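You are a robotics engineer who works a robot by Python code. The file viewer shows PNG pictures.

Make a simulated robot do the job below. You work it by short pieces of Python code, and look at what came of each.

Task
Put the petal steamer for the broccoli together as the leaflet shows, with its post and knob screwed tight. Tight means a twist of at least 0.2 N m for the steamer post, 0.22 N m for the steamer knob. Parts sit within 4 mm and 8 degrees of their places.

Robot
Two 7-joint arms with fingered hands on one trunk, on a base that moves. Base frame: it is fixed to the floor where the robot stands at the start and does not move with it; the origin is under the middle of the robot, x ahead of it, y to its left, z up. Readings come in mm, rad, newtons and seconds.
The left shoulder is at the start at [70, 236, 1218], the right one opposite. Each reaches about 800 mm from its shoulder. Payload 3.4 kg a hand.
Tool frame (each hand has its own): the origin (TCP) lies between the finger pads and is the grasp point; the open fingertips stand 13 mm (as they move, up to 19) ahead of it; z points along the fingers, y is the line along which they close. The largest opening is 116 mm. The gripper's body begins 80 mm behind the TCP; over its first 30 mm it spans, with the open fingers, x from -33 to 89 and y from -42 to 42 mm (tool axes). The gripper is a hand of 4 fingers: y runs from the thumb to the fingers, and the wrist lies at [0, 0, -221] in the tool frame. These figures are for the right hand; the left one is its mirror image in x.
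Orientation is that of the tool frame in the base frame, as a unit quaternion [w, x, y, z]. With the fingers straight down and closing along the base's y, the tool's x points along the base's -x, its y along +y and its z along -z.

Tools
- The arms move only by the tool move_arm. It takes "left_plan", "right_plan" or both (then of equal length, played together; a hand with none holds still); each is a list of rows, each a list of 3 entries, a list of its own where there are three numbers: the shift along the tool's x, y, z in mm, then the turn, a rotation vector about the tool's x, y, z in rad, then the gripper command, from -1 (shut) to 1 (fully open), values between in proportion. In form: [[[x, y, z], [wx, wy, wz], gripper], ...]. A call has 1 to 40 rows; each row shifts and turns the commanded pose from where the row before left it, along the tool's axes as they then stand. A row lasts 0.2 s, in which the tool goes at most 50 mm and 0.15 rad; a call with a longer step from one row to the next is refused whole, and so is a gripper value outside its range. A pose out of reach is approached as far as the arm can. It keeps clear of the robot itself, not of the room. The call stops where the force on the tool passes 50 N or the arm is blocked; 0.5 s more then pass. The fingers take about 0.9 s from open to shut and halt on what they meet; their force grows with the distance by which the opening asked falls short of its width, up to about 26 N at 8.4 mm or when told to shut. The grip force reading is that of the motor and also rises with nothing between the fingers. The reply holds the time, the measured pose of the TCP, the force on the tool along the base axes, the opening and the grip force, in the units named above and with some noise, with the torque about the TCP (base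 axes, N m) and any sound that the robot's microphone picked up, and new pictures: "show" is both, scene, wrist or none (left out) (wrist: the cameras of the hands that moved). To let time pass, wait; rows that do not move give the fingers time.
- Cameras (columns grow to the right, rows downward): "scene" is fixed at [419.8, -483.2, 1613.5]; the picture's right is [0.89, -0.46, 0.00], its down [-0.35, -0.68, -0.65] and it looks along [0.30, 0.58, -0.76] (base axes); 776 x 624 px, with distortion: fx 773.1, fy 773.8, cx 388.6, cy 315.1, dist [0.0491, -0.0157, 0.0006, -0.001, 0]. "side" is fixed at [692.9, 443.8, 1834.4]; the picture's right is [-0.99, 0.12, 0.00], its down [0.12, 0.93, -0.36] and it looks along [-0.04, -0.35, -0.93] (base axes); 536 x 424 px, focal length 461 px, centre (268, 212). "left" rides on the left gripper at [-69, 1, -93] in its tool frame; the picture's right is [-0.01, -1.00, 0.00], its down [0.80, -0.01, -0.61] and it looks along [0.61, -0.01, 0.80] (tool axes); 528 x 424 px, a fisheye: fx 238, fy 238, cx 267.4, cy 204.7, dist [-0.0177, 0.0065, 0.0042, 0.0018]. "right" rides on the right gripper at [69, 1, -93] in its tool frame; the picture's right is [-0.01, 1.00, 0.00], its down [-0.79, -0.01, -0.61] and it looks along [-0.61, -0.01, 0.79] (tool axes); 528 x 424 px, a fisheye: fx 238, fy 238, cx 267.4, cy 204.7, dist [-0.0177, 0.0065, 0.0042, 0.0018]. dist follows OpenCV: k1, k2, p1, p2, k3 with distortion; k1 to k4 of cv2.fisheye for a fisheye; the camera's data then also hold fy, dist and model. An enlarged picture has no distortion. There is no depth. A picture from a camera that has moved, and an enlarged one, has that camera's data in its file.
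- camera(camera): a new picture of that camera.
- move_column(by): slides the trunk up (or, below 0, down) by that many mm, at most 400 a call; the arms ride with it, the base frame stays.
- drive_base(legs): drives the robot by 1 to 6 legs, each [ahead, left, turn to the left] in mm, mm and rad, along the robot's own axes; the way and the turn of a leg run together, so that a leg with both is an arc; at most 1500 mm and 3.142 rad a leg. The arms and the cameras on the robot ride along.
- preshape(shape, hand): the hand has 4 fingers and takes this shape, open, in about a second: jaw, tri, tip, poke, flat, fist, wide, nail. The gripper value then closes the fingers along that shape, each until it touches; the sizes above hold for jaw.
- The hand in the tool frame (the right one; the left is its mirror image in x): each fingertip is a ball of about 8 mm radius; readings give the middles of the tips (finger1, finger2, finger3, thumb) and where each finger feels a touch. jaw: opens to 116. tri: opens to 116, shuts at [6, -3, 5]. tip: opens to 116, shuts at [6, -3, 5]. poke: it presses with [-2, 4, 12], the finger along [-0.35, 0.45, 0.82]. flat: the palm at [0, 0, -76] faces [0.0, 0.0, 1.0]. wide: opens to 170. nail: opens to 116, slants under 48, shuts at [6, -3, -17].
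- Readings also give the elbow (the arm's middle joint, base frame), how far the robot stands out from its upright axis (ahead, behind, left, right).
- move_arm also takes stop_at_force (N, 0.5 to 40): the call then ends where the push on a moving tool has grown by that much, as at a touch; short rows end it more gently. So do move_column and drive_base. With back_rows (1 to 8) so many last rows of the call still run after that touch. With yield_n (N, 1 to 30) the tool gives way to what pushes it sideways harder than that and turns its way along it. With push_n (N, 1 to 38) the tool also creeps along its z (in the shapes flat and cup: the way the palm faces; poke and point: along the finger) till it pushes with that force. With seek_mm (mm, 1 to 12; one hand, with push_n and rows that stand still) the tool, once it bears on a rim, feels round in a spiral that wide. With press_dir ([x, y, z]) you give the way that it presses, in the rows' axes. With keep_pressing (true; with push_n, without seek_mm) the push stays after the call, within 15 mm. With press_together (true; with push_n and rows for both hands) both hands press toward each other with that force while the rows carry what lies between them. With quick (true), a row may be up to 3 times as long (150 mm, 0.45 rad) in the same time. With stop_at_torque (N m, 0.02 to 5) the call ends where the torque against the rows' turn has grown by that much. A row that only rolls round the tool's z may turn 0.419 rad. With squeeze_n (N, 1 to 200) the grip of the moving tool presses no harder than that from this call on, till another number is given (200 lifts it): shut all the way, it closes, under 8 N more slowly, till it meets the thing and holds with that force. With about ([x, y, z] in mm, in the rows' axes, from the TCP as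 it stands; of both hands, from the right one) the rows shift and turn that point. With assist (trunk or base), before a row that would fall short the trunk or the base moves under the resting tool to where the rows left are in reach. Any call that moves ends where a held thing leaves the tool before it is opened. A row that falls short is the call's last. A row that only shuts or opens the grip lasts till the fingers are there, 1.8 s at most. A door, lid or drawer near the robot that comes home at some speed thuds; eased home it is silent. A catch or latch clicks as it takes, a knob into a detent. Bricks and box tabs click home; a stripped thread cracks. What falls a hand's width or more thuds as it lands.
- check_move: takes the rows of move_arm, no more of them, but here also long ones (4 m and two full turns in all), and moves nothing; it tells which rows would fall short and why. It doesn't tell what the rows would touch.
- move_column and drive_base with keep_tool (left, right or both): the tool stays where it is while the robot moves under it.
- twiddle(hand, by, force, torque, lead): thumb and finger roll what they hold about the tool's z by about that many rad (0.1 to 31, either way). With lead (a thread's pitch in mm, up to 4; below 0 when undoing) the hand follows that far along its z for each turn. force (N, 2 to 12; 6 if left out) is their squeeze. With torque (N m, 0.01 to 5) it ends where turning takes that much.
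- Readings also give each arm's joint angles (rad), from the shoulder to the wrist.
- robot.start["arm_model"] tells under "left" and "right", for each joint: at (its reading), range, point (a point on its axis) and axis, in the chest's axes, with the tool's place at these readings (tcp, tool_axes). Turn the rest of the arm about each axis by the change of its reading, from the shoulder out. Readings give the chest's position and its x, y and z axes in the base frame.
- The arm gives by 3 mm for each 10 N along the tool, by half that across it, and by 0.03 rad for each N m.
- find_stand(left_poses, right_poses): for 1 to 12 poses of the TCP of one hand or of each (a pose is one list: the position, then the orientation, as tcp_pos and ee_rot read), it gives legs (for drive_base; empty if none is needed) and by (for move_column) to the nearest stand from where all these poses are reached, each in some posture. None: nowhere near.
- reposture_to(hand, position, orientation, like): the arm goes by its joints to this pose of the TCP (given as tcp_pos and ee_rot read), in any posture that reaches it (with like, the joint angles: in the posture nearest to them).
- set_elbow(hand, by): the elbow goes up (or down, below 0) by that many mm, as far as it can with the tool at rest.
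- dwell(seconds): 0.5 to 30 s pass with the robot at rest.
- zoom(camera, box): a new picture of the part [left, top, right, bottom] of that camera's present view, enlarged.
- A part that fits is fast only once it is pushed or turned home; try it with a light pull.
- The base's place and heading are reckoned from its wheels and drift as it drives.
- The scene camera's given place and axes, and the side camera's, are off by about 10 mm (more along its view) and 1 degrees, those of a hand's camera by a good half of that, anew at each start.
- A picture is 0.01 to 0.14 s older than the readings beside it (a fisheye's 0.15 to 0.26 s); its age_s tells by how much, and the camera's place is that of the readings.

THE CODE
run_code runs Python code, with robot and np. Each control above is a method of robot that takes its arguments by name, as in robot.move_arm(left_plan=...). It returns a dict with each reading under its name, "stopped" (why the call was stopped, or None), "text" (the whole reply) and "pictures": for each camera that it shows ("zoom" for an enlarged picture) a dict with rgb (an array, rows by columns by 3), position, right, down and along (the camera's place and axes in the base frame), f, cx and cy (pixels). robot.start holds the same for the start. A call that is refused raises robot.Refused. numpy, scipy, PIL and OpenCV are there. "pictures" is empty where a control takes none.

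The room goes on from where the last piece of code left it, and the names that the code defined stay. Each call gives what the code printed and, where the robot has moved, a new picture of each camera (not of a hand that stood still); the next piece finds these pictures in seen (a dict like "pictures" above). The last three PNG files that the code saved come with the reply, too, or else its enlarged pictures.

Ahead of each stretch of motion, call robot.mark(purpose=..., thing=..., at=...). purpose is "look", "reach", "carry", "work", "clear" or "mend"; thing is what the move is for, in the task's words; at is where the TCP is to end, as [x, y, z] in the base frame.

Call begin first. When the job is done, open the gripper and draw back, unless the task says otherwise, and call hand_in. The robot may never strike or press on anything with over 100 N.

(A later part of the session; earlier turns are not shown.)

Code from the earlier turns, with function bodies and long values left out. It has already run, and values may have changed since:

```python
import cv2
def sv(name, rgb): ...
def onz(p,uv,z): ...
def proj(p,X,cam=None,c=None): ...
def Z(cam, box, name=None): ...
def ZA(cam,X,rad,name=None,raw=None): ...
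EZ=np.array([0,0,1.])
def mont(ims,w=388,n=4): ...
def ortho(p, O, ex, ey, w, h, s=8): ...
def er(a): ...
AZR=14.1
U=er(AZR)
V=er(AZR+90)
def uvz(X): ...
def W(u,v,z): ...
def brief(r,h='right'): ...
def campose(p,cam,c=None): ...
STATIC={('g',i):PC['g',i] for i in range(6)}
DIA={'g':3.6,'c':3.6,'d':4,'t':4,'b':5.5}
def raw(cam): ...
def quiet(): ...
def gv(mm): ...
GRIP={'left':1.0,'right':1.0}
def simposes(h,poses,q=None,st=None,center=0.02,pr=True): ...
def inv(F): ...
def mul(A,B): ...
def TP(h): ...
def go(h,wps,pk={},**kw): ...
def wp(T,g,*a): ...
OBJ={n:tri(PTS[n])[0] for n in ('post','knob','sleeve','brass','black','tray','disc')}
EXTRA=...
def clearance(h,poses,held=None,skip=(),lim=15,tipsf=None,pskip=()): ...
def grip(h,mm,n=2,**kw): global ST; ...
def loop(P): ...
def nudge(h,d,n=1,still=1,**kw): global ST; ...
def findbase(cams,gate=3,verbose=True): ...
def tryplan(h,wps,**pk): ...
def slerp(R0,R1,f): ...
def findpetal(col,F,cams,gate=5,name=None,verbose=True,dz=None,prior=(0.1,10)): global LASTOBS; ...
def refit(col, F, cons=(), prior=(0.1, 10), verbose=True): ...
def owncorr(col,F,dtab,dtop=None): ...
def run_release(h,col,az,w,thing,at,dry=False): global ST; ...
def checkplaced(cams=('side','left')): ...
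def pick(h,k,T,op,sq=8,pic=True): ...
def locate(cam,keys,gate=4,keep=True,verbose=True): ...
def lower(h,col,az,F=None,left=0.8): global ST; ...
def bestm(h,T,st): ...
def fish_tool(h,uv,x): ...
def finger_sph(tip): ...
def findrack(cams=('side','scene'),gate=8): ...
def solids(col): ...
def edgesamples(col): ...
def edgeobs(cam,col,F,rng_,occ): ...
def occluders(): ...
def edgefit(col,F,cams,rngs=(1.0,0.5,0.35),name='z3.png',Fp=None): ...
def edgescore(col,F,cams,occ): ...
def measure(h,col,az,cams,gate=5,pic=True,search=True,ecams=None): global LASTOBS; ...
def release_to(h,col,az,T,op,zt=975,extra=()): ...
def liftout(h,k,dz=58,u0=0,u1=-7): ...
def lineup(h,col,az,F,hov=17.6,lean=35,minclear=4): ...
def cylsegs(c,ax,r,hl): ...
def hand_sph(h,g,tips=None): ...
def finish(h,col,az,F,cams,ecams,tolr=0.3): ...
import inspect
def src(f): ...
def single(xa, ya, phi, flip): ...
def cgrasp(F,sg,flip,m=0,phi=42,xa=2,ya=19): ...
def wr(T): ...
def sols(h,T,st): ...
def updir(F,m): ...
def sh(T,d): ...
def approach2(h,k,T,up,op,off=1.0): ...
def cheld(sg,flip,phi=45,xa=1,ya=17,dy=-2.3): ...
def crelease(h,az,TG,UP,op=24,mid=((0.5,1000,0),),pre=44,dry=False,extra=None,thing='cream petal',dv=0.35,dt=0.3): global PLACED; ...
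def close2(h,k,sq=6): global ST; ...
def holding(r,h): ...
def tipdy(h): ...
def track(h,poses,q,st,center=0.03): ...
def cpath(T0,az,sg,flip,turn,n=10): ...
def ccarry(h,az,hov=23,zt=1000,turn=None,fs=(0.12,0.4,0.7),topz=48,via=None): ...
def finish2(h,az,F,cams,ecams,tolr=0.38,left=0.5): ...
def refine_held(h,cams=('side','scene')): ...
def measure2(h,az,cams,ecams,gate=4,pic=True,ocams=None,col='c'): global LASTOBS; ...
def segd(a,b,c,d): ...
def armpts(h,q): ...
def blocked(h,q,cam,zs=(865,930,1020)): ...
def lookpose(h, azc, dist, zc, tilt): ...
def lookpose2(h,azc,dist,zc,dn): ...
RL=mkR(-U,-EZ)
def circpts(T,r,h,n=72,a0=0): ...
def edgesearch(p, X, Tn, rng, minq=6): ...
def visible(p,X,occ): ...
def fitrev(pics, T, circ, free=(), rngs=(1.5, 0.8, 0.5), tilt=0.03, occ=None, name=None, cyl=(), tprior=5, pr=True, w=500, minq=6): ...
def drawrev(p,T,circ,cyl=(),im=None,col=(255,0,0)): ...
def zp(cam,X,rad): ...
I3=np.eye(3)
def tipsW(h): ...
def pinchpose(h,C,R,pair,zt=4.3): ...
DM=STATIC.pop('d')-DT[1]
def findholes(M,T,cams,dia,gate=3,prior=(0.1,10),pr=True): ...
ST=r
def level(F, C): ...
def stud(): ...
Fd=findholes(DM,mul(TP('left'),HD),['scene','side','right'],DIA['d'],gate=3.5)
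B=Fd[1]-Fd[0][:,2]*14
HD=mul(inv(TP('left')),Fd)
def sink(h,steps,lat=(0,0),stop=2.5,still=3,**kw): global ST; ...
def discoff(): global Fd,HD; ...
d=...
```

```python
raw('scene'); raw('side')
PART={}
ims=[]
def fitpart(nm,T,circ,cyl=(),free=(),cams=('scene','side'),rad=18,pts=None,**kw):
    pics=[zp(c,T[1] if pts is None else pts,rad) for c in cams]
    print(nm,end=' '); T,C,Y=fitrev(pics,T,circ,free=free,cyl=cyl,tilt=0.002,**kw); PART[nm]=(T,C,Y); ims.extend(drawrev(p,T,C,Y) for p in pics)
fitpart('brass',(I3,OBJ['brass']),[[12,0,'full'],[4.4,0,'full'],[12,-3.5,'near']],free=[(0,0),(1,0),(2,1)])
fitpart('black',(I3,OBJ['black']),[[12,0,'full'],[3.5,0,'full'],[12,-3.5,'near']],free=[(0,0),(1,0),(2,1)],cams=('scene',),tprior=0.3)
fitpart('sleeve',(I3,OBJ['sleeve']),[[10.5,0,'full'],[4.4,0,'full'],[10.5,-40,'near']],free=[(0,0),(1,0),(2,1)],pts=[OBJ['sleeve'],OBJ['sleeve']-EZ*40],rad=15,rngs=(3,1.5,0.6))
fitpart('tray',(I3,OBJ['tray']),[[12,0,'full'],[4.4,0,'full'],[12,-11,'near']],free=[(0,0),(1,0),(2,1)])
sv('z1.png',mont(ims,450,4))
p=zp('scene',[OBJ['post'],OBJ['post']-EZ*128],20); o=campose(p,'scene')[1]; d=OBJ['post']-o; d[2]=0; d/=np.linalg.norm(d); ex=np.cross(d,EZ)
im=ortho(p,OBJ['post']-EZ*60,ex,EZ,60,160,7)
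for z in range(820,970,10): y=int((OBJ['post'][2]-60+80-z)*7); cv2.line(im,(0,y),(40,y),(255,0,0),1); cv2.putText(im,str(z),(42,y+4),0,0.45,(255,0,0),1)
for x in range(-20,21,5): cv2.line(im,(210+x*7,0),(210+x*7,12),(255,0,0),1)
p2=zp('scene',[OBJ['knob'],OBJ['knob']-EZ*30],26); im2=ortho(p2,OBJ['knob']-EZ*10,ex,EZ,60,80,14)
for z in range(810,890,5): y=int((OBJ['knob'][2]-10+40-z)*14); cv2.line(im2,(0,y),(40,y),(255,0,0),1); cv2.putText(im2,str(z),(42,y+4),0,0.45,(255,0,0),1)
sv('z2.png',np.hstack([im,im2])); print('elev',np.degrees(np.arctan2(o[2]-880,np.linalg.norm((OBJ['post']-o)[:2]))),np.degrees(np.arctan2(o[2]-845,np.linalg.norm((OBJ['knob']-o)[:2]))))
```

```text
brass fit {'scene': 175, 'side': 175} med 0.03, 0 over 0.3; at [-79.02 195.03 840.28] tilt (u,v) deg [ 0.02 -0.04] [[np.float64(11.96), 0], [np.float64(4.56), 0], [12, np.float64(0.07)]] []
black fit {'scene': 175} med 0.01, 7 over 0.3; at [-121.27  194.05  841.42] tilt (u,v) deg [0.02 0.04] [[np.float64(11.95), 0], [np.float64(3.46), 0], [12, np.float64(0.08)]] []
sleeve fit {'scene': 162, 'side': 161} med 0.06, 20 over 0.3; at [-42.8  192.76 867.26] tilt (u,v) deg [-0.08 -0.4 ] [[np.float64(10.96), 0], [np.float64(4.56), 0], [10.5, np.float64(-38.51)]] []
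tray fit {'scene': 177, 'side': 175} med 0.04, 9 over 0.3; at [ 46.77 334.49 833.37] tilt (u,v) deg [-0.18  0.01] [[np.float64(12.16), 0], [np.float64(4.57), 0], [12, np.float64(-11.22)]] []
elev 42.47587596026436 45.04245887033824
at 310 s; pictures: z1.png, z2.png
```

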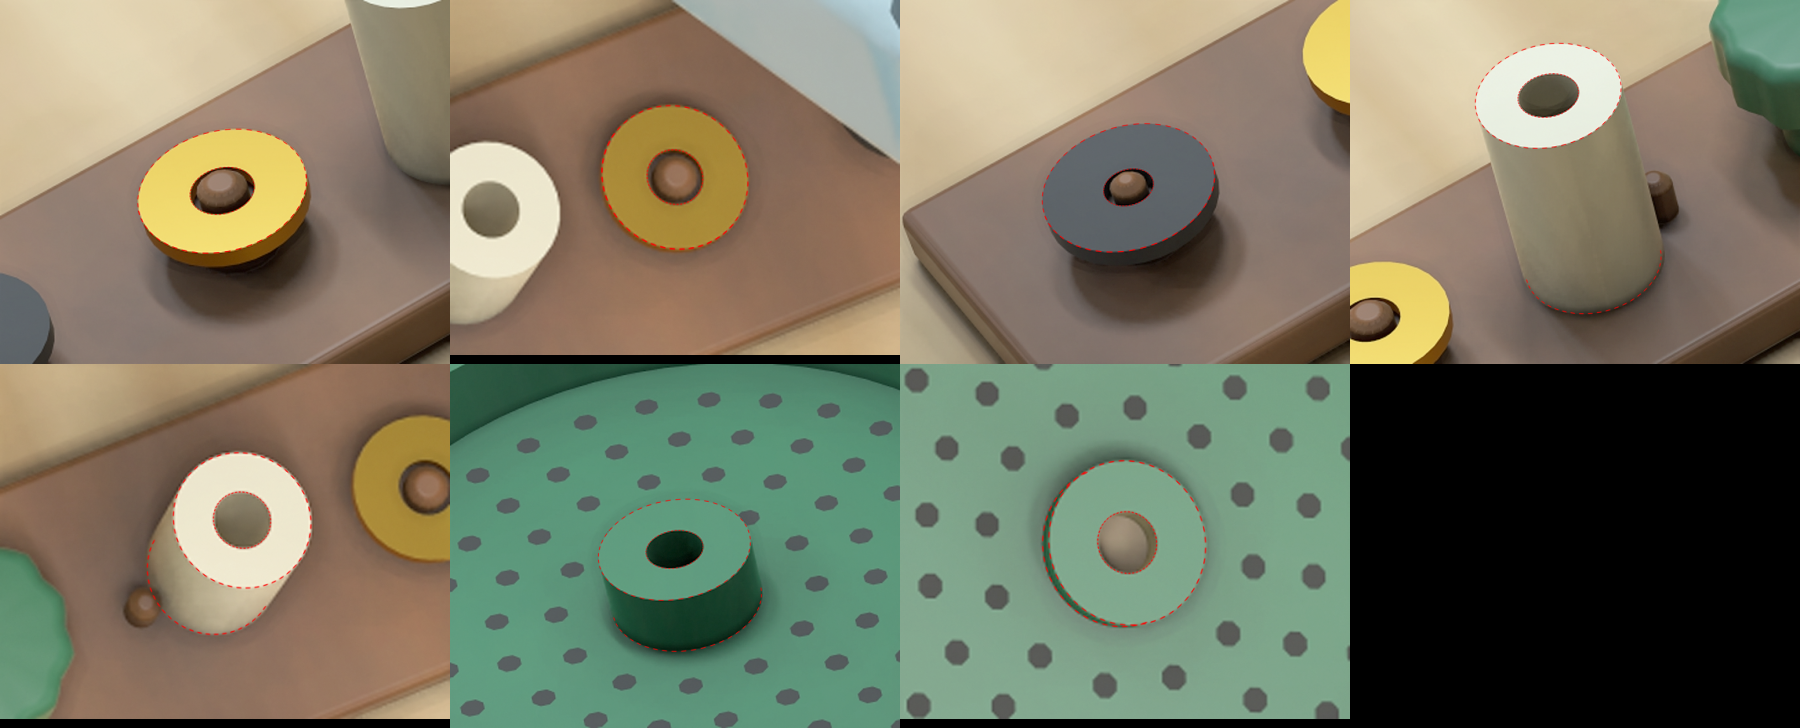

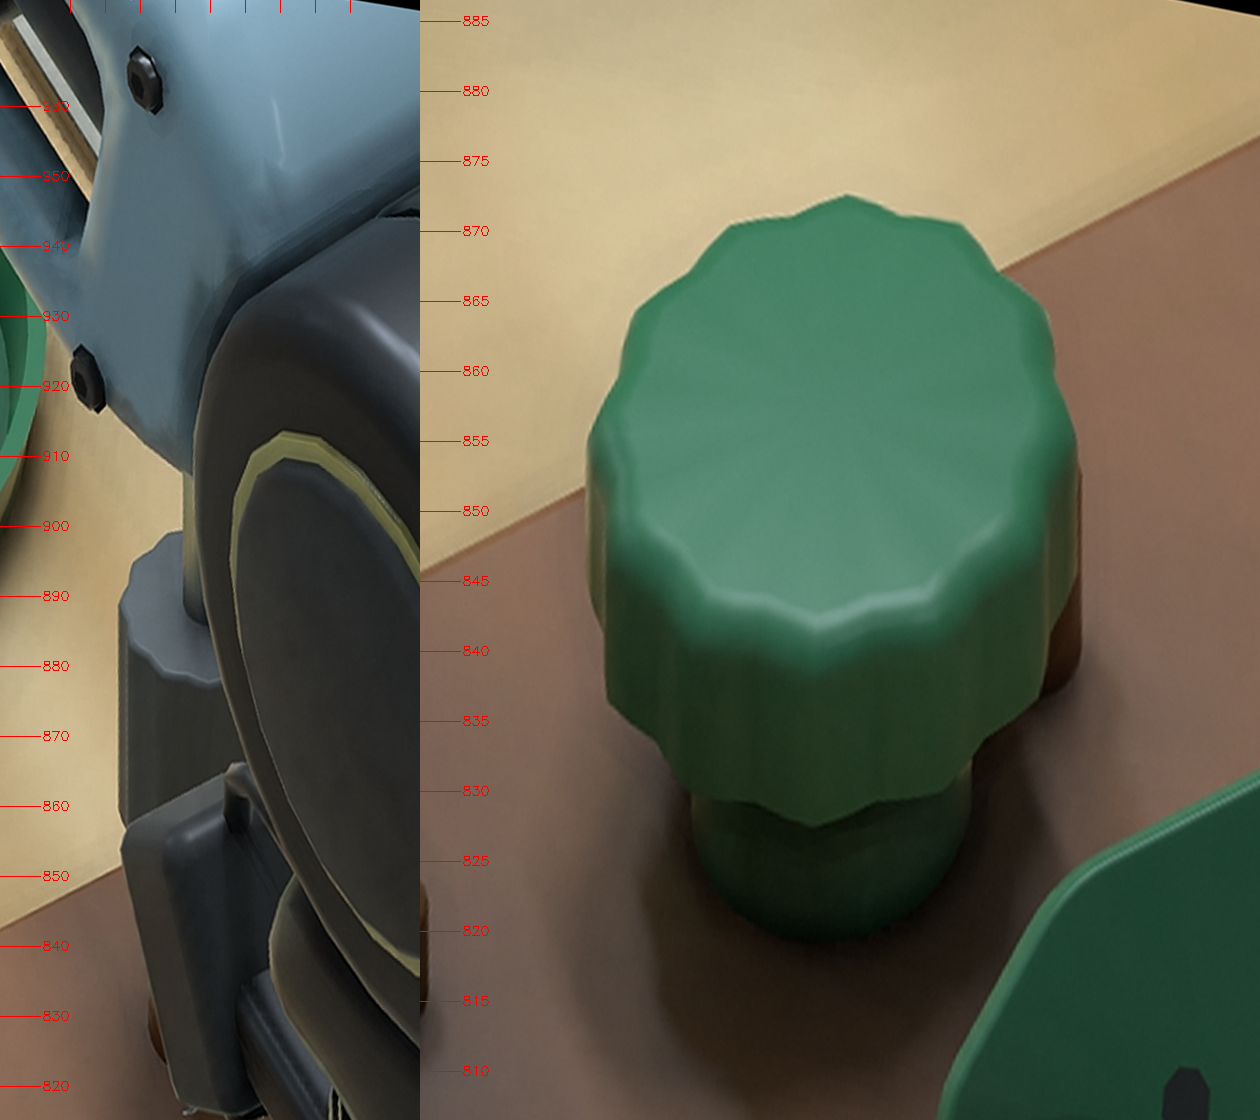

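```python
def headR(azc,h='left'):
    # fingers down, the hand's camera toward azimuth azc
    x=er(azc+AZR)*(-1 if h=='left' else 1); return np.c_[x,np.cross(-EZ,x),-EZ]
print(np.abs(headR(90)-RL).max())
p=zp('scene',OBJ['black'],18); Tb,_,_=fitrev([p],(I3,onz(p,proj(p,PART['black'][0][1])[0],840.3)),[[12,0,'full'],[3.5,0,'full']],tilt=0.002,tprior=0.2)
EXTRA['disc']=np.vstack([circpts(None,rr,0,40)[0] for rr in (57,45,30,15)])+stud()-EZ*27
EXTRA['brass']=circpts(None,11,0,24)[0]+PART['brass'][0][1]
EXTRA['sleeve']=np.vstack([circpts(None,10,-z,24)[0] for z in range(0,39,4)])+PART['sleeve'][0][1]
TGw=pinchpose('left',Tb[1]-EZ*0.9,headR(45),-19); T0=TP('left')
w=[wp(sh(T0,EZ*40),gv(36),1.5),(T0[1]+(TGw[1]-T0[1])*[0.25,0.25,0]+EZ*66,slerp(T0[0],TGw[0],0.25),gv(36)),(T0[1]+(TGw[1]-T0[1])*[0.7,0.7,0]+EZ*62,slerp(T0[0],TGw[0],0.75),gv(36)),wp(sh(TGw,EZ*55),gv(36)),wp(sh(TGw,EZ*30),gv(36),1.6)]
GRIP['left']=gv(36); ok,t,PS=tryplan('left',w); print(ok,t); simposes('left',PS); c=clearance('left',PS,lim=25,skip=['disc']); clearance('left',[(TGw[1],TGw[0],gv(36))],lim=25); GRIP['left']=-1
if ok and min([v[0] for v in c.values()]+[99])>8:
    robot.mark(purpose="clear", thing="perforated disc", at=[float(x) for x in T0[1]+EZ*40])
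    r=grip('left',36,n=2)
    robot.mark(purpose="reach", thing="black washer", at=[float(x) for x in TGw[1]])
    r=go('left',w,still=3)
    raw('scene'); raw('side'); Fd=findholes(DM,Fd,['scene','side'],DIA['d'],gate=3.0)
quiet()
```

```text
1.1102230246251565e-16
fit {'scene': 132} med 0.02, 5 over 0.3; at [-120.98  195.1   840.27] tilt (u,v) deg [0.07 0.23]
True every row is in reach
1 [ 1.35 -0.08 -1.77  1.31  1.41 -1.34 -1.71] 0.0 wrist d 493 elbow [ -68.  266. 1190.]
2 [ 1.39 -0.05 -1.75  1.37  1.42 -1.37 -1.68] 0.0 wrist d 484 elbow [ -65.  274. 1200.]
3 [ 1.43  0.05 -1.74  1.55  1.43 -1.39 -1.72] 0.0 wrist d 454 elbow [ -60.  301. 1211.]
4 [ 1.46  0.17 -1.74  1.74  1.43 -1.4  -1.77] 0.0 wrist d 417 elbow [ -59.  334. 1220.]
5 [ 1.48  0.28 -1.76  1.9   1.41 -1.39 -1.84] 0.0 wrist d 383 elbow [ -62.  364. 1224.]
6 [ 1.49  0.38 -1.79  2.05  1.39 -1.38 -1.92] 0.0 wrist d 350 elbow [ -69.  392. 1227.]
7 [ 1.5   0.49 -1.84  2.18  1.34 -1.36 -2.01] 0.0 wrist d 319 elbow [ -78.  420. 1228.]
8 [ 1.48  0.58 -1.91  2.28  1.25 -1.33 -2.08] 0.0 wrist d 294 elbow [ -90.  444. 1224.]
9 [ 1.46  0.66 -2.    2.35  1.15 -1.29 -2.17] 0.0 wrist d 278 elbow [-103.  464. 1218.]
10 [ 1.43  0.67 -2.04  2.33  1.09 -1.26 -2.17] 0.0 wrist d 281 elbow [-106.  466. 1209.]
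11 [ 1.41  0.67 -2.05  2.31  1.06 -1.25 -2.17] 0.0 wrist d 286 elbow [-106.  465. 1204.]
left clearances {('hand', ('placed', 'c', -62)): (21.7, 1), ('hand', ('placed', 'c', -122)): (22.0, 1), ('hand', 'stud'): (12.4, 1), ('hand', ('placed', 'g', 148)): (19.9, 7), ('hand', ('placed', 'c', 118)): (19.5, 6), ('hand', 'brass'): (24.9, 11)}
left clearances {('hand', 'brass'): (9.9, 1), ('hand', 'table'): (5.4, 1)}
t 311.7 stop None pos [616.5, 53.0, 881.6] F [-0.5, 0.2, 0.2] T [0.03, 0.01, -0.01] open 36.1 grip 0.0 q [1.33, -0.099, -1.796, 1.279, 1.391, -1.316, -1.709]
[[-19.0, 26.0, 4.5], [19.9, 26.1, 5.3], [19.2, -26.2, 4.5], [-18.4, -25.9, 5.6]] None
t 314.6 stop None pos [436.3, 221.2, 874.4] F [0.5, -0.1, -0.9] T [0.02, 0.03, -0.03] open 36.1 grip 0.1 q [1.417, 0.658, -2.056, 2.325, 1.059, -1.248, -2.15]
[('scene', 82), ('side', 82)] med 0.032 max 0.22 at [  0.66  -0.56 876.22] tilt (u,v) deg [-0.01  0.04]
at 315 s; pictures: scene, left, side
```

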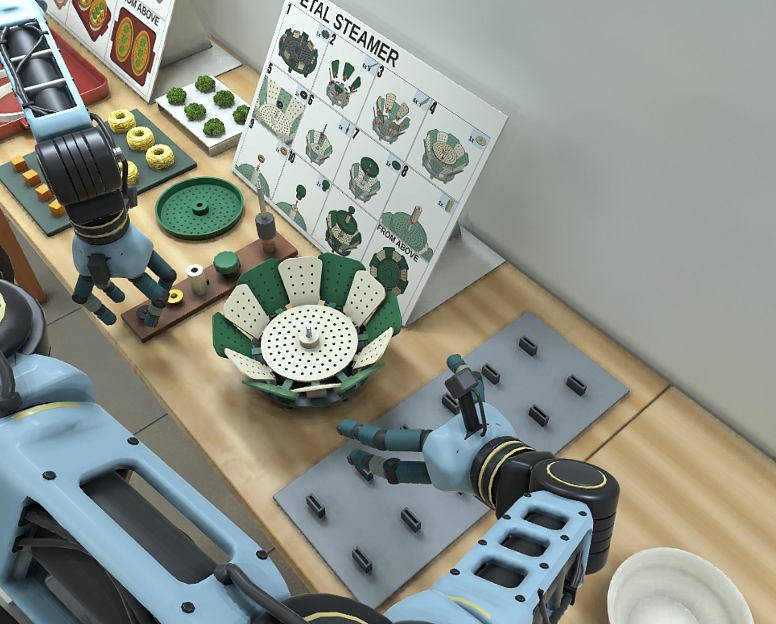

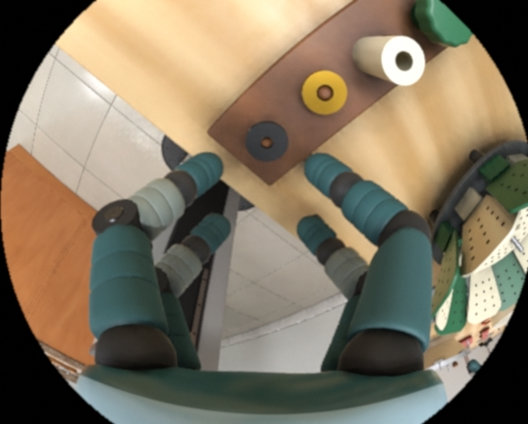

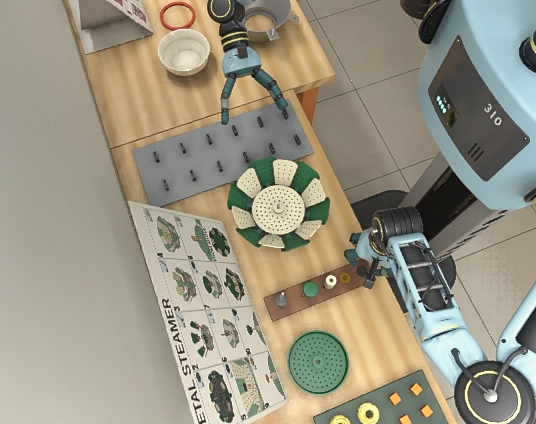

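```python
STATIC['d']=DM@Fd[0].T+Fd[1]
raw('left')
WC={'black':[[11.96,0,'full'],[3.48,0,'full']],'brass':[[11.96,0,'full'],[4.56,0,'full']]}
def seen_by_hand(h,T,circ,cyl=(),rad=22,pts=None,name=None,rngs=(3,1.5,0.6,0.4),tilt=0.005):
    raw(h); p=zp(h,T[1] if pts is None else pts,rad); F,_,_=fitrev([p],T,circ,cyl=cyl,rngs=rngs,tilt=tilt,occ=occluders(),name=name); 
    print('  in the tool frame',mul(inv(TP(h)),F)[1].round(2)); return F
Fw=seen_by_hand('left',Tb,WC['black'])
TGw=pinchpose('left',Fw[1]-EZ*0.8,headR(45),-19.2)
p=zp('scene',[OBJ['post'],OBJ['post']-EZ*128],20); o=campose(p,'scene')[1]; d=OBJ['post']-o; d[2]=0; d/=np.linalg.norm(d); ex=np.cross(d,EZ)
im=ortho(p,OBJ['post']-EZ*65,ex,EZ,60,150,8)
for z in range(820,965,5): y=int((OBJ['post'][2]-65+75-z)*8); cv2.line(im,(0,y),(40,y),(255,0,0),1); cv2.putText(im,str(z),(42,y+4),0,0.45,(255,0,0),1)
for x in range(-20,21,5): cv2.line(im,(240+x*8,0),(240+x*8,12),(255,0,0),1)
sv('z2.png',im)
r=go('left',[wp(sh(TGw,EZ*12),gv(36)),wp(TGw,gv(36),2)],pk=dict(vmax=16),still=4)
print(r.get('left_touch'),r.get('left_mean force'),r['left_fingertips'])
Fw=seen_by_hand('left',Tb,WC['black'],rad=36,name='z1.png')
```

```text
fit {'left': 122} med 0.05, 12 over 0.3; at [-120.41  193.92  841.25] tilt (u,v) deg [4.05 4.47]
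  in the tool frame [-19.36  -1.17  32.5 ]
t 316.3 stop None pos [438.9, 218.0, 845.2] F [0.1, 0.0, -0.8] T [0.01, 0.01, 0.03] open 36.1 grip 0.1 q [1.358, 0.614, -2.086, 2.238, 1.012, -1.21, -2.157]
None [-0.31, -0.13, -0.1] [[-19.0, 26.0, 4.5], [19.9, 26.1, 5.3], [19.2, -25.7, 4.4], [-18.4, -25.9, 5.6]]
fit {'left': 128} med 0.02, 10 over 0.3; at [-121.75  194.39  841.89] tilt (u,v) deg [-0.08  0.1 ]
  in the tool frame [-19.19   2.68   3.83]
at 316 s; pictures: scene, left, side, z2.png, z1.png
```

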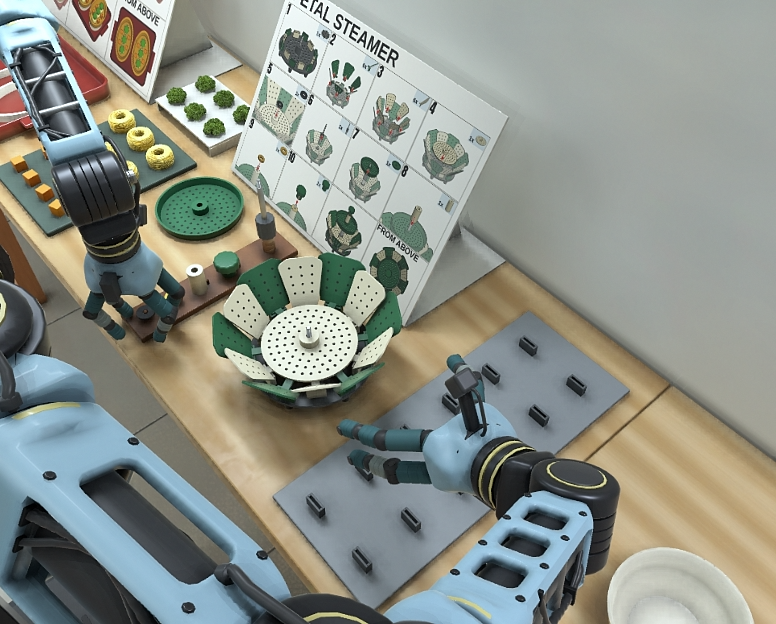

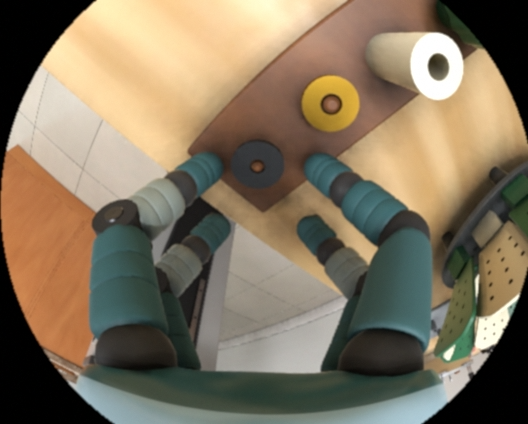

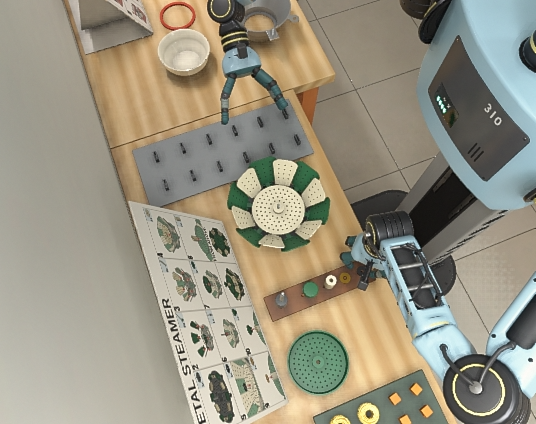

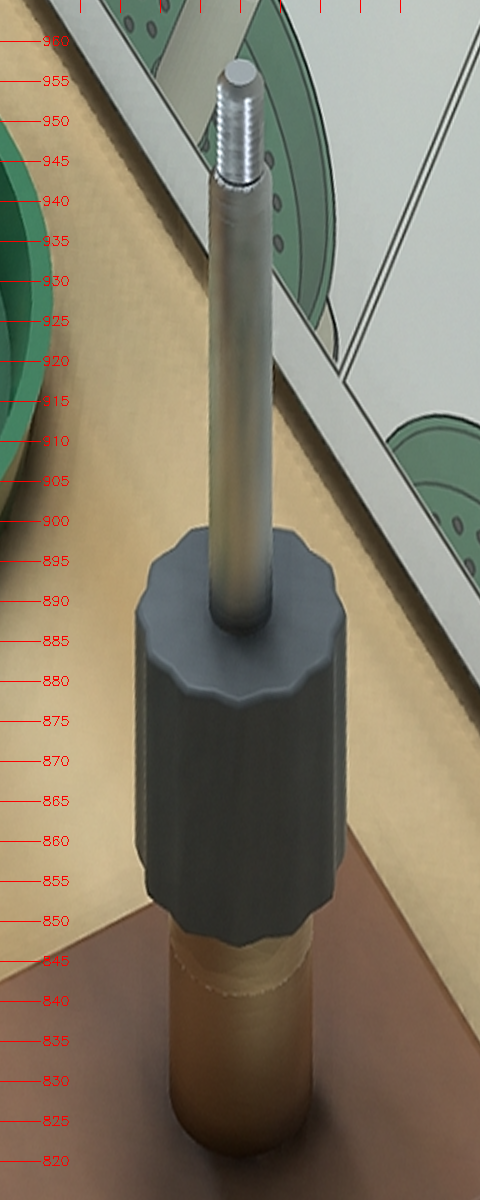

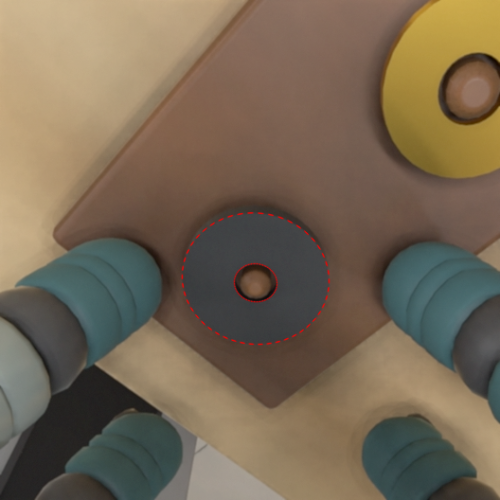

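```python
def closeat(h,dtool,sq,n=5):
    global ST
    r=robot.move_arm(**{h+'_plan':[[[float(x) for x in dtool],[0,0,0],GRIP[h]]]+[[[0,0,0],[0,0,0],-1]]*n},squeeze_n=sq); GRIP[h]=-1; ST=r; brief(r,h); raw(h)
    print(r[h+'_fingertips'],r.get(h+'_touch'),r.get(h+'_mean force')); return r
r=closeat('left',[0,2.3,0.8],12)
Fw=seen_by_hand('left',Fw,WC['black'],rad=30,name='z1.png',tilt=0.03)
```

```text
t 318.5 stop None pos [436.8, 219.1, 843.9] F [0.3, -1.1, -0.3] T [0.04, 0.01, 0.0] open 12.4 grip 5.5 q [1.356, 0.62, -2.091, 2.244, 1.004, -1.21, -2.154]
[[-18.6, 17.3, 5.3], [19.5, 4.9, 4.2], [18.3, -7.0, 4.8], [-19.1, -17.4, 4.3]] [[-20.8, 11.7, 4.8], None, None, [-20.8, -11.5, 4.0]] [-0.23, 0.3, 0.9]
fit {'left': 86} med 0.03, 11 over 0.3; at [-119.8   195.01  841.07] tilt (u,v) deg [-1.51 -1.33]
  in the tool frame [-20.96  -0.37   2.11]
at 319 s; pictures: scene, left, side, z1.png
```

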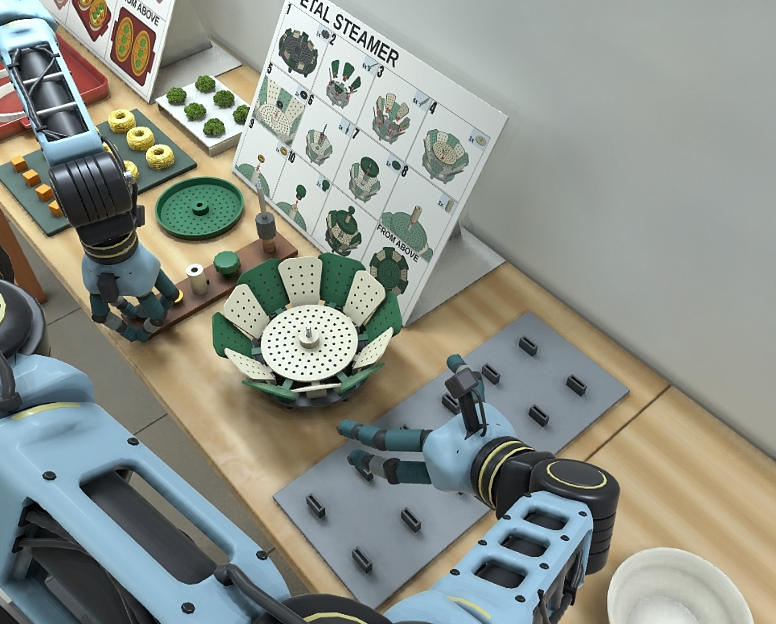

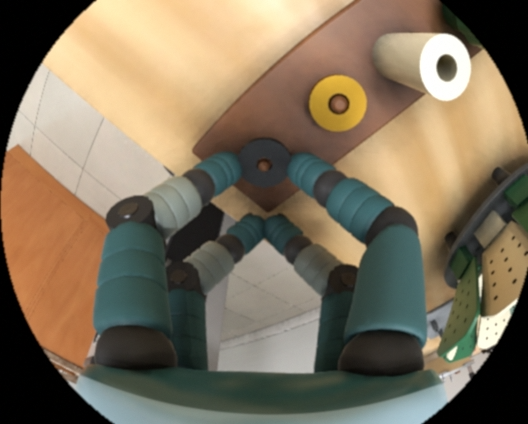

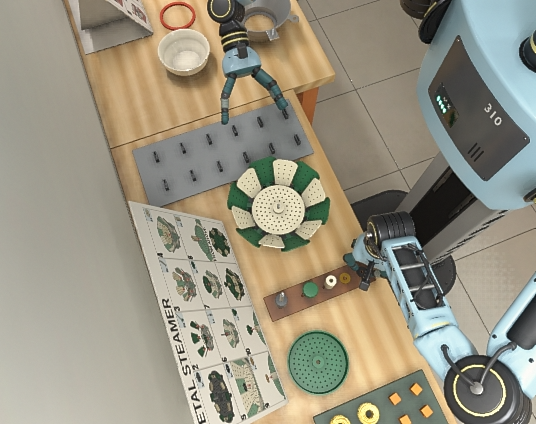

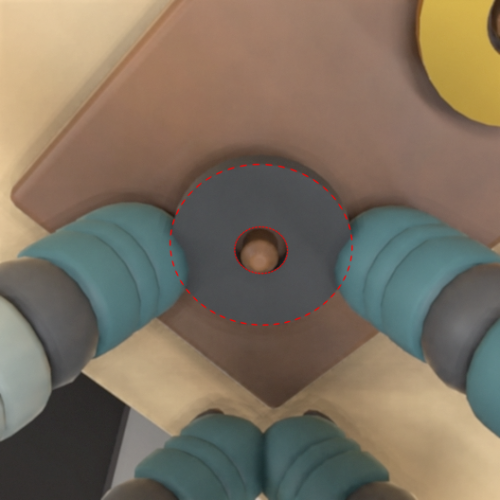

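```python
HW_=mul(inv(TP('left')),Fw); HW_=(inv(TP('left'))[0]@I3,HW_[1]); T0=TP('left')
TI=(T0[0],stud()+EZ*(3+5)-T0[0]@HW_[1])
robot.mark(purpose="carry", thing="black washer", at=[float(x) for x in TI[1]-EZ*16])
w=[wp(sh(T0,EZ*10),-1,5),(T0[1]+(TI[1]-T0[1])*[0.08,0.08,0]+EZ*70,T0[0],-1),(T0[1]+(TI[1]-T0[1])*[0.35,0.35,0]+EZ*104,T0[0],-1),(T0[1]+(TI[1]-T0[1])*[0.75,0.75,0]+EZ*100,T0[0],-1),wp(sh(TI,EZ*22),-1),wp(TI,-1,2.2)]
ok,t,PS=tryplan('left',w); print(ok,t); q=simposes('left',PS,pr=False); print(q.round(2)); c=clearance('left',[(p,R,gv(20)) for p,R,g in PS],lim=25,skip=['disc','stud','brass'])
if ok and min([v[0] for k,v in c.items() if k[1]!='table']+[99])>10:
    r=go('left',w,still=4); print(r['left_fingertips'],r.get('left_touch'))
def overstud(h,HELD_,circ,cams,cyl=(),keys=('d',),tgt=None,hb=3,rad=20,name='z1.png',rngs=(2,1.0,0.5),tilt=0.03):
    raw('scene'); raw('side')
    for c in cams:
        if c in ('left','right'):
            try: locate(c,list(keys),4,keep=False,verbose=False)
            except Exception: print('no fix',c)
    F=mul(TP(h),HELD_); tgt=stud() if tgt is None else tgt
    pics=[zp(c,[F[1],F[1]-EZ*hb,tgt],rad) for c in cams]; pics=[p for p in pics if p is not None]
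    F,C,Y=fitrev(pics,F,circ,cyl=cyl,rngs=rngs,tilt=tilt,occ=occluders())
    d=F[1]-F[0][:,2]*hb-tgt; print('bottom from the tip (u,v,z)',np.array([d@U,d@V,d[2]]).round(2),'in the tool',mul(inv(TP(h)),F)[1].round(2))
    if name: sv(name,mont([drawrev(p,(I3,tgt),[[2,0,'full']],im=drawrev(p,F,C,Y),col=(0,255,0)) for p in pics],480,len(pics)))
    return F,d
Fw,d=overstud('left',HW_,WC['black'],['left','scene','right','side'])
```

```text
True every row is in reach
[ 1.39 -0.06 -1.79  1.4   1.44 -1.34 -2.44]
left clearances {('hand', 'table'): (8.1, 1), ('hand', ('placed', 'g', 148)): (21.3, 6), ('hand', ('placed', 'c', 118)): (24.9, 8)}
t 319.9 stop stopped in row 5 (left hand): the held thing left the tool; the commanded pose is now the measured one pos [443.8, 214.0, 879.3] F [-0.8, -0.4, -0.2] T [0.0, 0.03, -0.01] open 0.3 grip 0.1 q [1.431, 0.621, -2.037, 2.297, 1.107, -1.255, -2.154]
[[-19.1, 7.0, 4.3], [19.5, 6.3, 5.8], [19.3, -7.1, 6.1], [-18.3, -9.9, 4.0]] None
no fix left
fit {'left': 77, 'scene': 24, 'right': 5, 'side': 62} med 0.89, 125 over 0.3; at [-114.75  188.08  879.49] tilt (u,v) deg [-21.9    4.75]
bottom from the tip (u,v,z) [-114.74  189.01  -15.48] in the tool [-21.45  -0.53  -0.3 ]
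at 320 s; pictures: scene, left, side, z1.png
```

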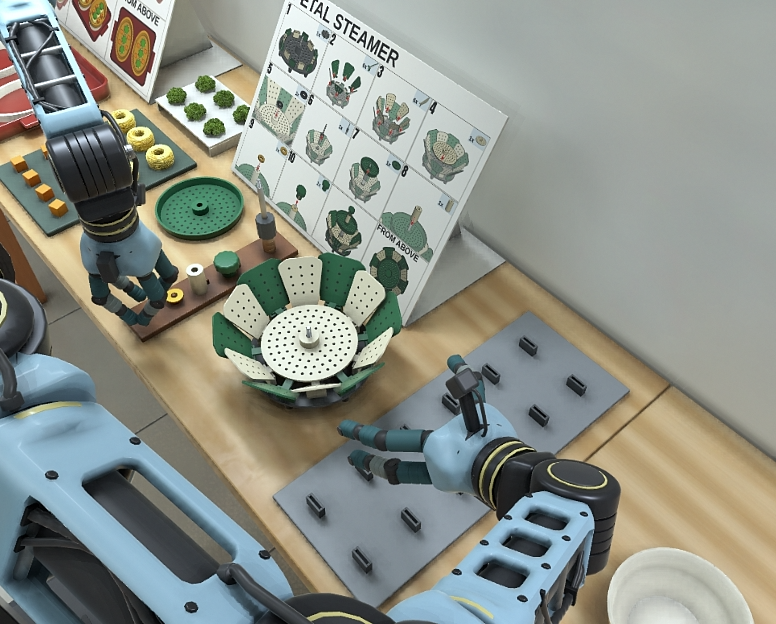

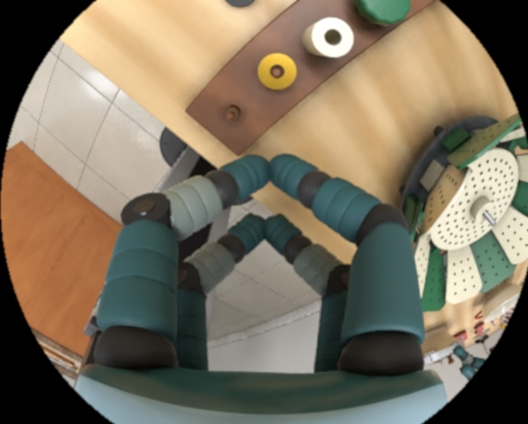

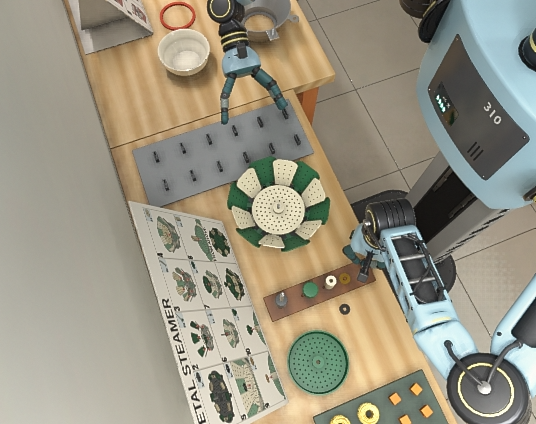

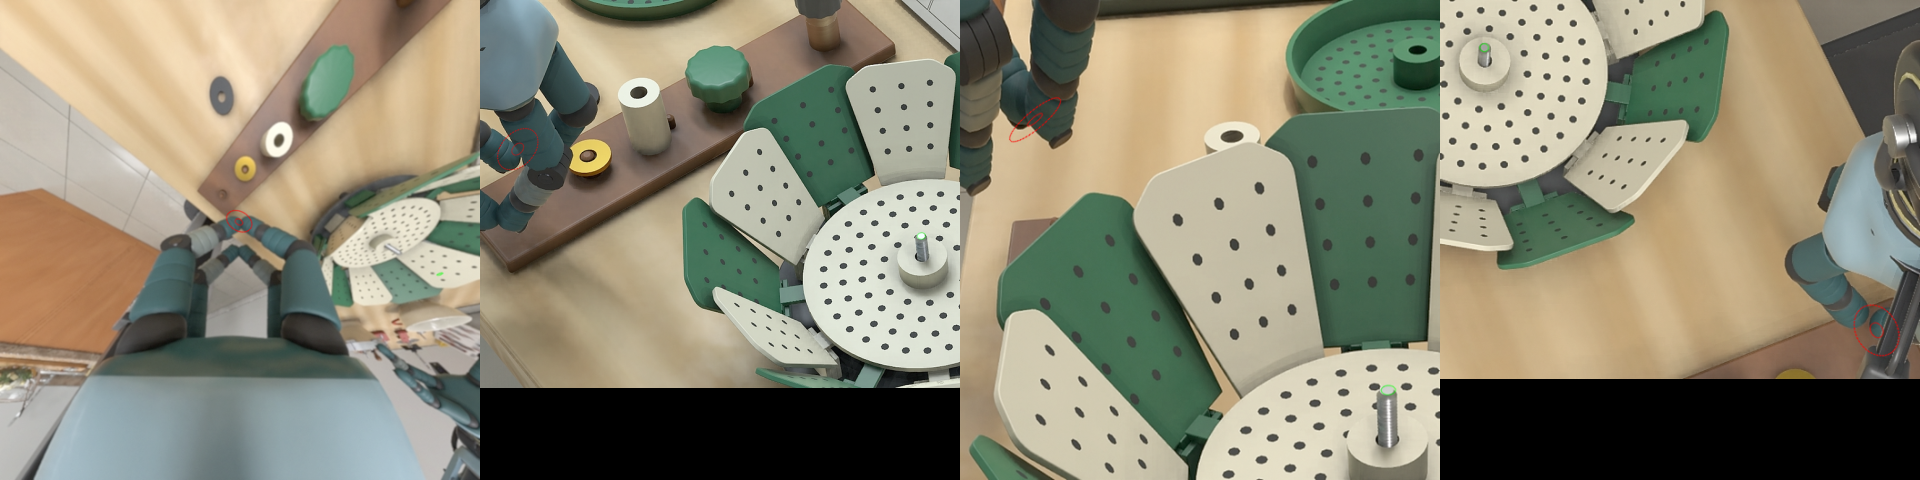

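```python
raw('side'); raw('scene'); raw('left')
p=Z('side',[330,295,360,325]); X0=onz(p,[p['rgb'].shape[1]/2-5,p['rgb'].shape[0]/2-10],822.7); print(uvz(X0))
p=zp('side',X0,22); g=p['rgb'].astype(float).sum(2); m=g<np.median(g)*0.55; yy,xx=np.nonzero(m); X0=onz(p,[xx.mean(),yy.mean()],822.6); print(uvz(X0))
pics=[zp(c,X0,20) for c in ('side','scene')]
Tb,C,_=fitrev(pics,(I3,X0),WC['black']+[[11.96,-3,'near']],tilt=0.002,occ=occluders(),name='z1.png',rngs=(1.5,0.8,0.4))
R_,p_=TP('left'); clearance('left',[(p_,R_,1.0)],lim=40)
p=zp('side',W(-60,225,825),80); im=ortho(p,W(-60,225,829.3),U,V,180,160,5); sv('z2.png',im)
```

```text
[-53.103 255.43  822.7  ]
[-51.579 251.345 822.6  ]
fit {'side': 71, 'scene': 29} med 0.22, 40 over 0.3; at [-52.7  252.43 822.86] tilt (u,v) deg [0.02 0.02]
left clearances {('hand', ('placed', 'g', 148)): (35.8, 1)}
at 320 s; pictures: z1.png, z2.png
```

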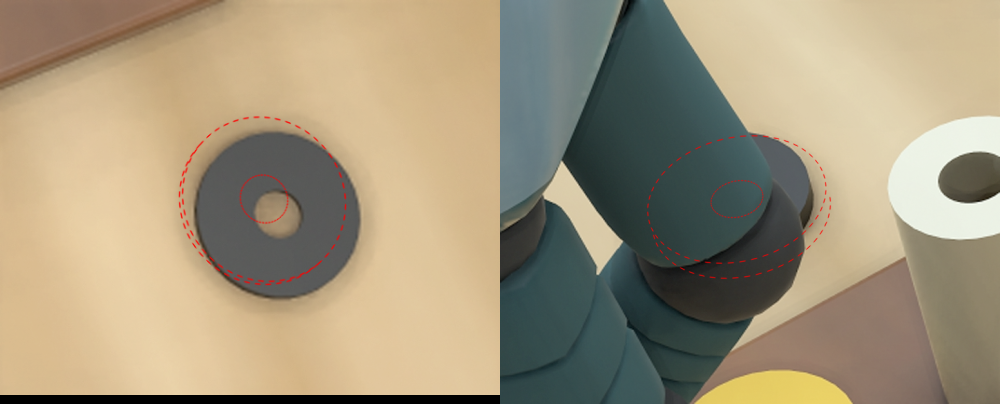

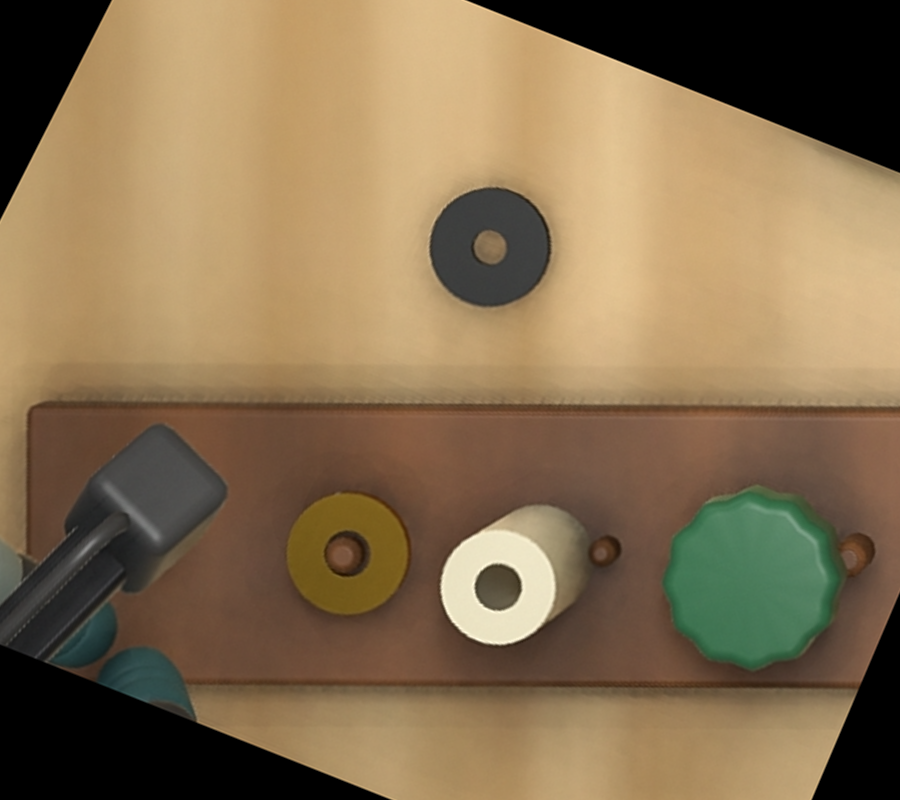

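```python
raw('side'); raw('scene'); raw('left')
p=zp('side',W(-53.5,255.2,822.6),20)
Tb,C,_=fitrev([p],(I3,W(-53.5,255.2,822.6)),WC['black'],tilt=0.002,tprior=0.5,name='z1.png',rngs=(1.5,0.8,0.4))
print(ST['t'],GRIP,ST['left_shape'],uvz(TP('left')[1]),ST['left_joint angles'],ST['left_fingertips'])
```

```text
fit {'side': 131} med 0.05, 10 over 0.3; at [-52.3  255.72 828.19] tilt (u,v) deg [6.9  2.08]
319.9 {'left': -1.0, 'right': 1.0} tip [-130.277  173.268  879.229] [1.431, 0.621, -2.037, 2.297, 1.107, -1.255, -2.154] [[-19.1, 7.0, 4.3], [19.5, 6.3, 5.8], [19.3, -7.1, 6.1], [-18.3, -9.9, 4.0]]
at 320 s; pictures: z1.png
```

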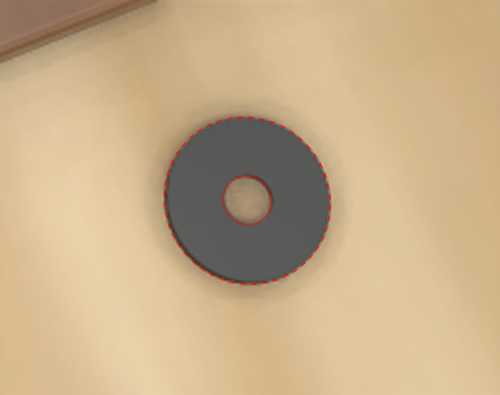

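```python
s=inspect.getsource(fitrev)
s=s.replace("return np.concatenate(out+[(R[:,2]","e=np.concatenate(out); e=np.sign(e)*1.5*np.sqrt(np.log1p((e/1.5)**2))*wt\n            return np.concatenate([e]+[(R[:,2]").replace("loss='cauchy',f_scale=1.5,","").replace("minq=6):","minq=6,wt=0.35):").replace("e=np.abs(s.fun[:N])*0.1","e=0.15*np.sqrt(np.expm1((s.fun[:N]/wt/1.5)**2))")
exec(s)
p=zp('side',W(-53.5,255.2,822.6),20)
Tb,C,_=fitrev([p],(I3,W(-53.5,255.2,822.5)),WC['black'],tilt=0.002,tprior=np.array([3,3,0.1]),rngs=(1.5,0.8,0.4))
R_,p_=TP('left'); clearance('left',[(p_,R_,1.0)],lim=40)
quiet()
```

```text
fit {'side': 131} med 0.11, 42 over 0.3; at [-53.35 255.35 822.51] tilt (u,v) deg [0.02 0.01]
left clearances {('hand', ('placed', 'g', 148)): (35.8, 1)}
at 320 s; pictures: none, as the robot has not moved
```

```python
RW=headR(105); TH=(RW,Tb[1]-RW@np.array([19,0,0])+EZ*42)
robot.mark(purpose="mend", thing="black washer", at=[float(x) for x in TH[1]-EZ*42])
r=robot.preshape(shape='nail',hand='left'); ST=r; GRIP['left']=1.0; print(r['left_fingertips'],r['left_opening'])
T0=TP('left'); w=[((T0[1]+TH[1])/2+EZ*22,slerp(T0[0],RW,0.5),gv(50)),wp(TH,gv(34))]
ok,t,PS=tryplan('left',w); print(ok,t); c=clearance('left',PS,lim=30,skip=['disc'])
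if ok and min([v[0] for v in c.values()]+[99])>10:
    r=go('left',w,still=4); print(r['left_fingertips'],r['left_opening'])
    raw('scene'); raw('left'); R_,p_=TP('left')
    a=zp('left',p_+R_@[-19,0,-12],62)
    im=ortho(a,p_+R_@[-19,0,-15],-R_[:,1],-R_[:,2],130,90,9)
    for y in range(-60,61,10): cv2.line(im,(585-y*9,0),(585-y*9,14),(255,0,0),1); cv2.putText(im,str(y),(575-y*9,28),0,0.45,(255,0,0),1)
    for z in range(-50,31,10): cv2.line(im,(0,405+(z+15)*9),(1170,405+(z+15)*9),(255,0,0),1); cv2.putText(im,str(z),(4,400+(z+15)*9),0,0.45,(255,0,0),1)
    sv('z1.png',im); ZA('scene',p_+EZ*12,62,'z2.png')
```

```text
[[-19.4, 62.3, 6.2], [19.2, 61.1, 6.9], [19.6, -61.1, 7.2], [-18.9, -62.9, 6.2]] 115.8
True every row is in reach
left clearances {('hand', 'sleeve'): (7.2, 3), ('hand', 'tray'): (28.5, 10), ('hand', 'table'): (26.2, 10)}
at 321 s; pictures: scene, left, side
```

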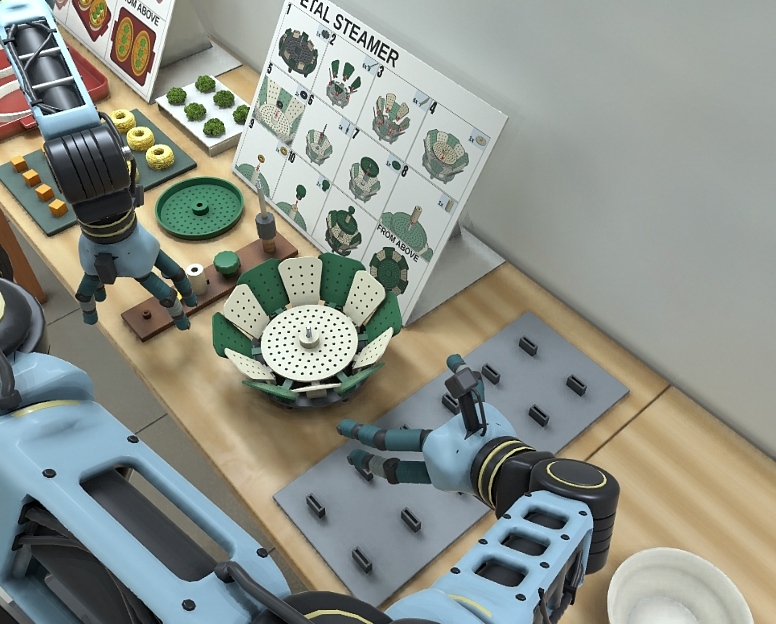

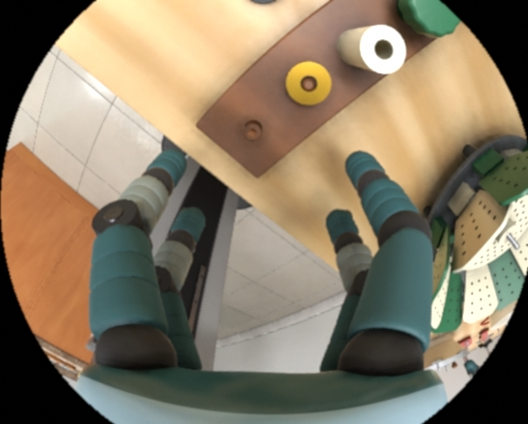

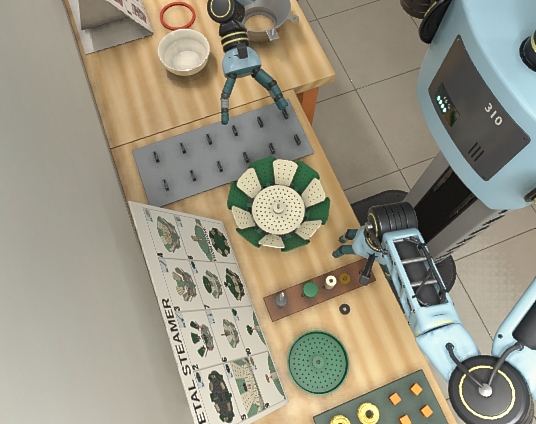

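```python
w=[(T0[1]+(TH[1]-T0[1])*[0.1,0.2,0]+EZ*22,slerp(T0[0],RW,0.2),gv(70)),(T0[1]+(TH[1]-T0[1])*[0.55,0.7,0]+EZ*22,slerp(T0[0],RW,0.7),gv(40)),wp(TH,gv(34))]
ok,t,PS=tryplan('left',w); print(ok,t); c=clearance('left',PS,lim=30,skip=['disc'])
def sideview(name,xp=-19):
    R_,p_=TP('left'); a=zp('left',p_+R_@[xp,0,-12],62)
    im=ortho(a,p_+R_@[xp,0,-15],-R_[:,1],-R_[:,2],130,90,9)
    for y in range(-60,61,10): cv2.line(im,(585-y*9,0),(585-y*9,14),(255,0,0),1); cv2.putText(im,str(y),(575-y*9,28),0,0.45,(255,0,0),1)
    for z in range(-50,31,10): cv2.line(im,(0,405+(z+15)*9),(1170,405+(z+15)*9),(255,0,0),1); cv2.putText(im,str(z),(4,400+(z+15)*9),0,0.45,(255,0,0),1)
    sv(name,im)
if ok and min([v[0] for v in c.values()]+[99])>10:
    r=go('left',w,still=4); print(r['left_fingertips'],r['left_opening'])
    raw('scene'); raw('left'); sideview('z1.png'); ZA('scene',TP('left')[1]+EZ*12,62,'z2.png')
```

```text
True every row is in reach
left clearances {('hand', 'sleeve'): (23.3, 2), ('hand', 'tray'): (28.5, 10), ('hand', 'table'): (26.2, 10)}
t 323.8 stop None pos [490.4, 329.0, 863.5] F [-0.8, -0.6, -0.2] T [-0.04, 0.03, 0.03] open 33.2 grip 0.1 q [1.368, 0.998, -1.958, 2.175, 1.131, -1.187, -1.6]
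[[-18.7, 24.4, -17.1], [19.0, 24.0, -17.0], [19.0, -23.5, -17.3], [-19.0, -25.1, -18.2]] 33.2
at 324 s; pictures: scene, left, side, z1.png, z2.png
```

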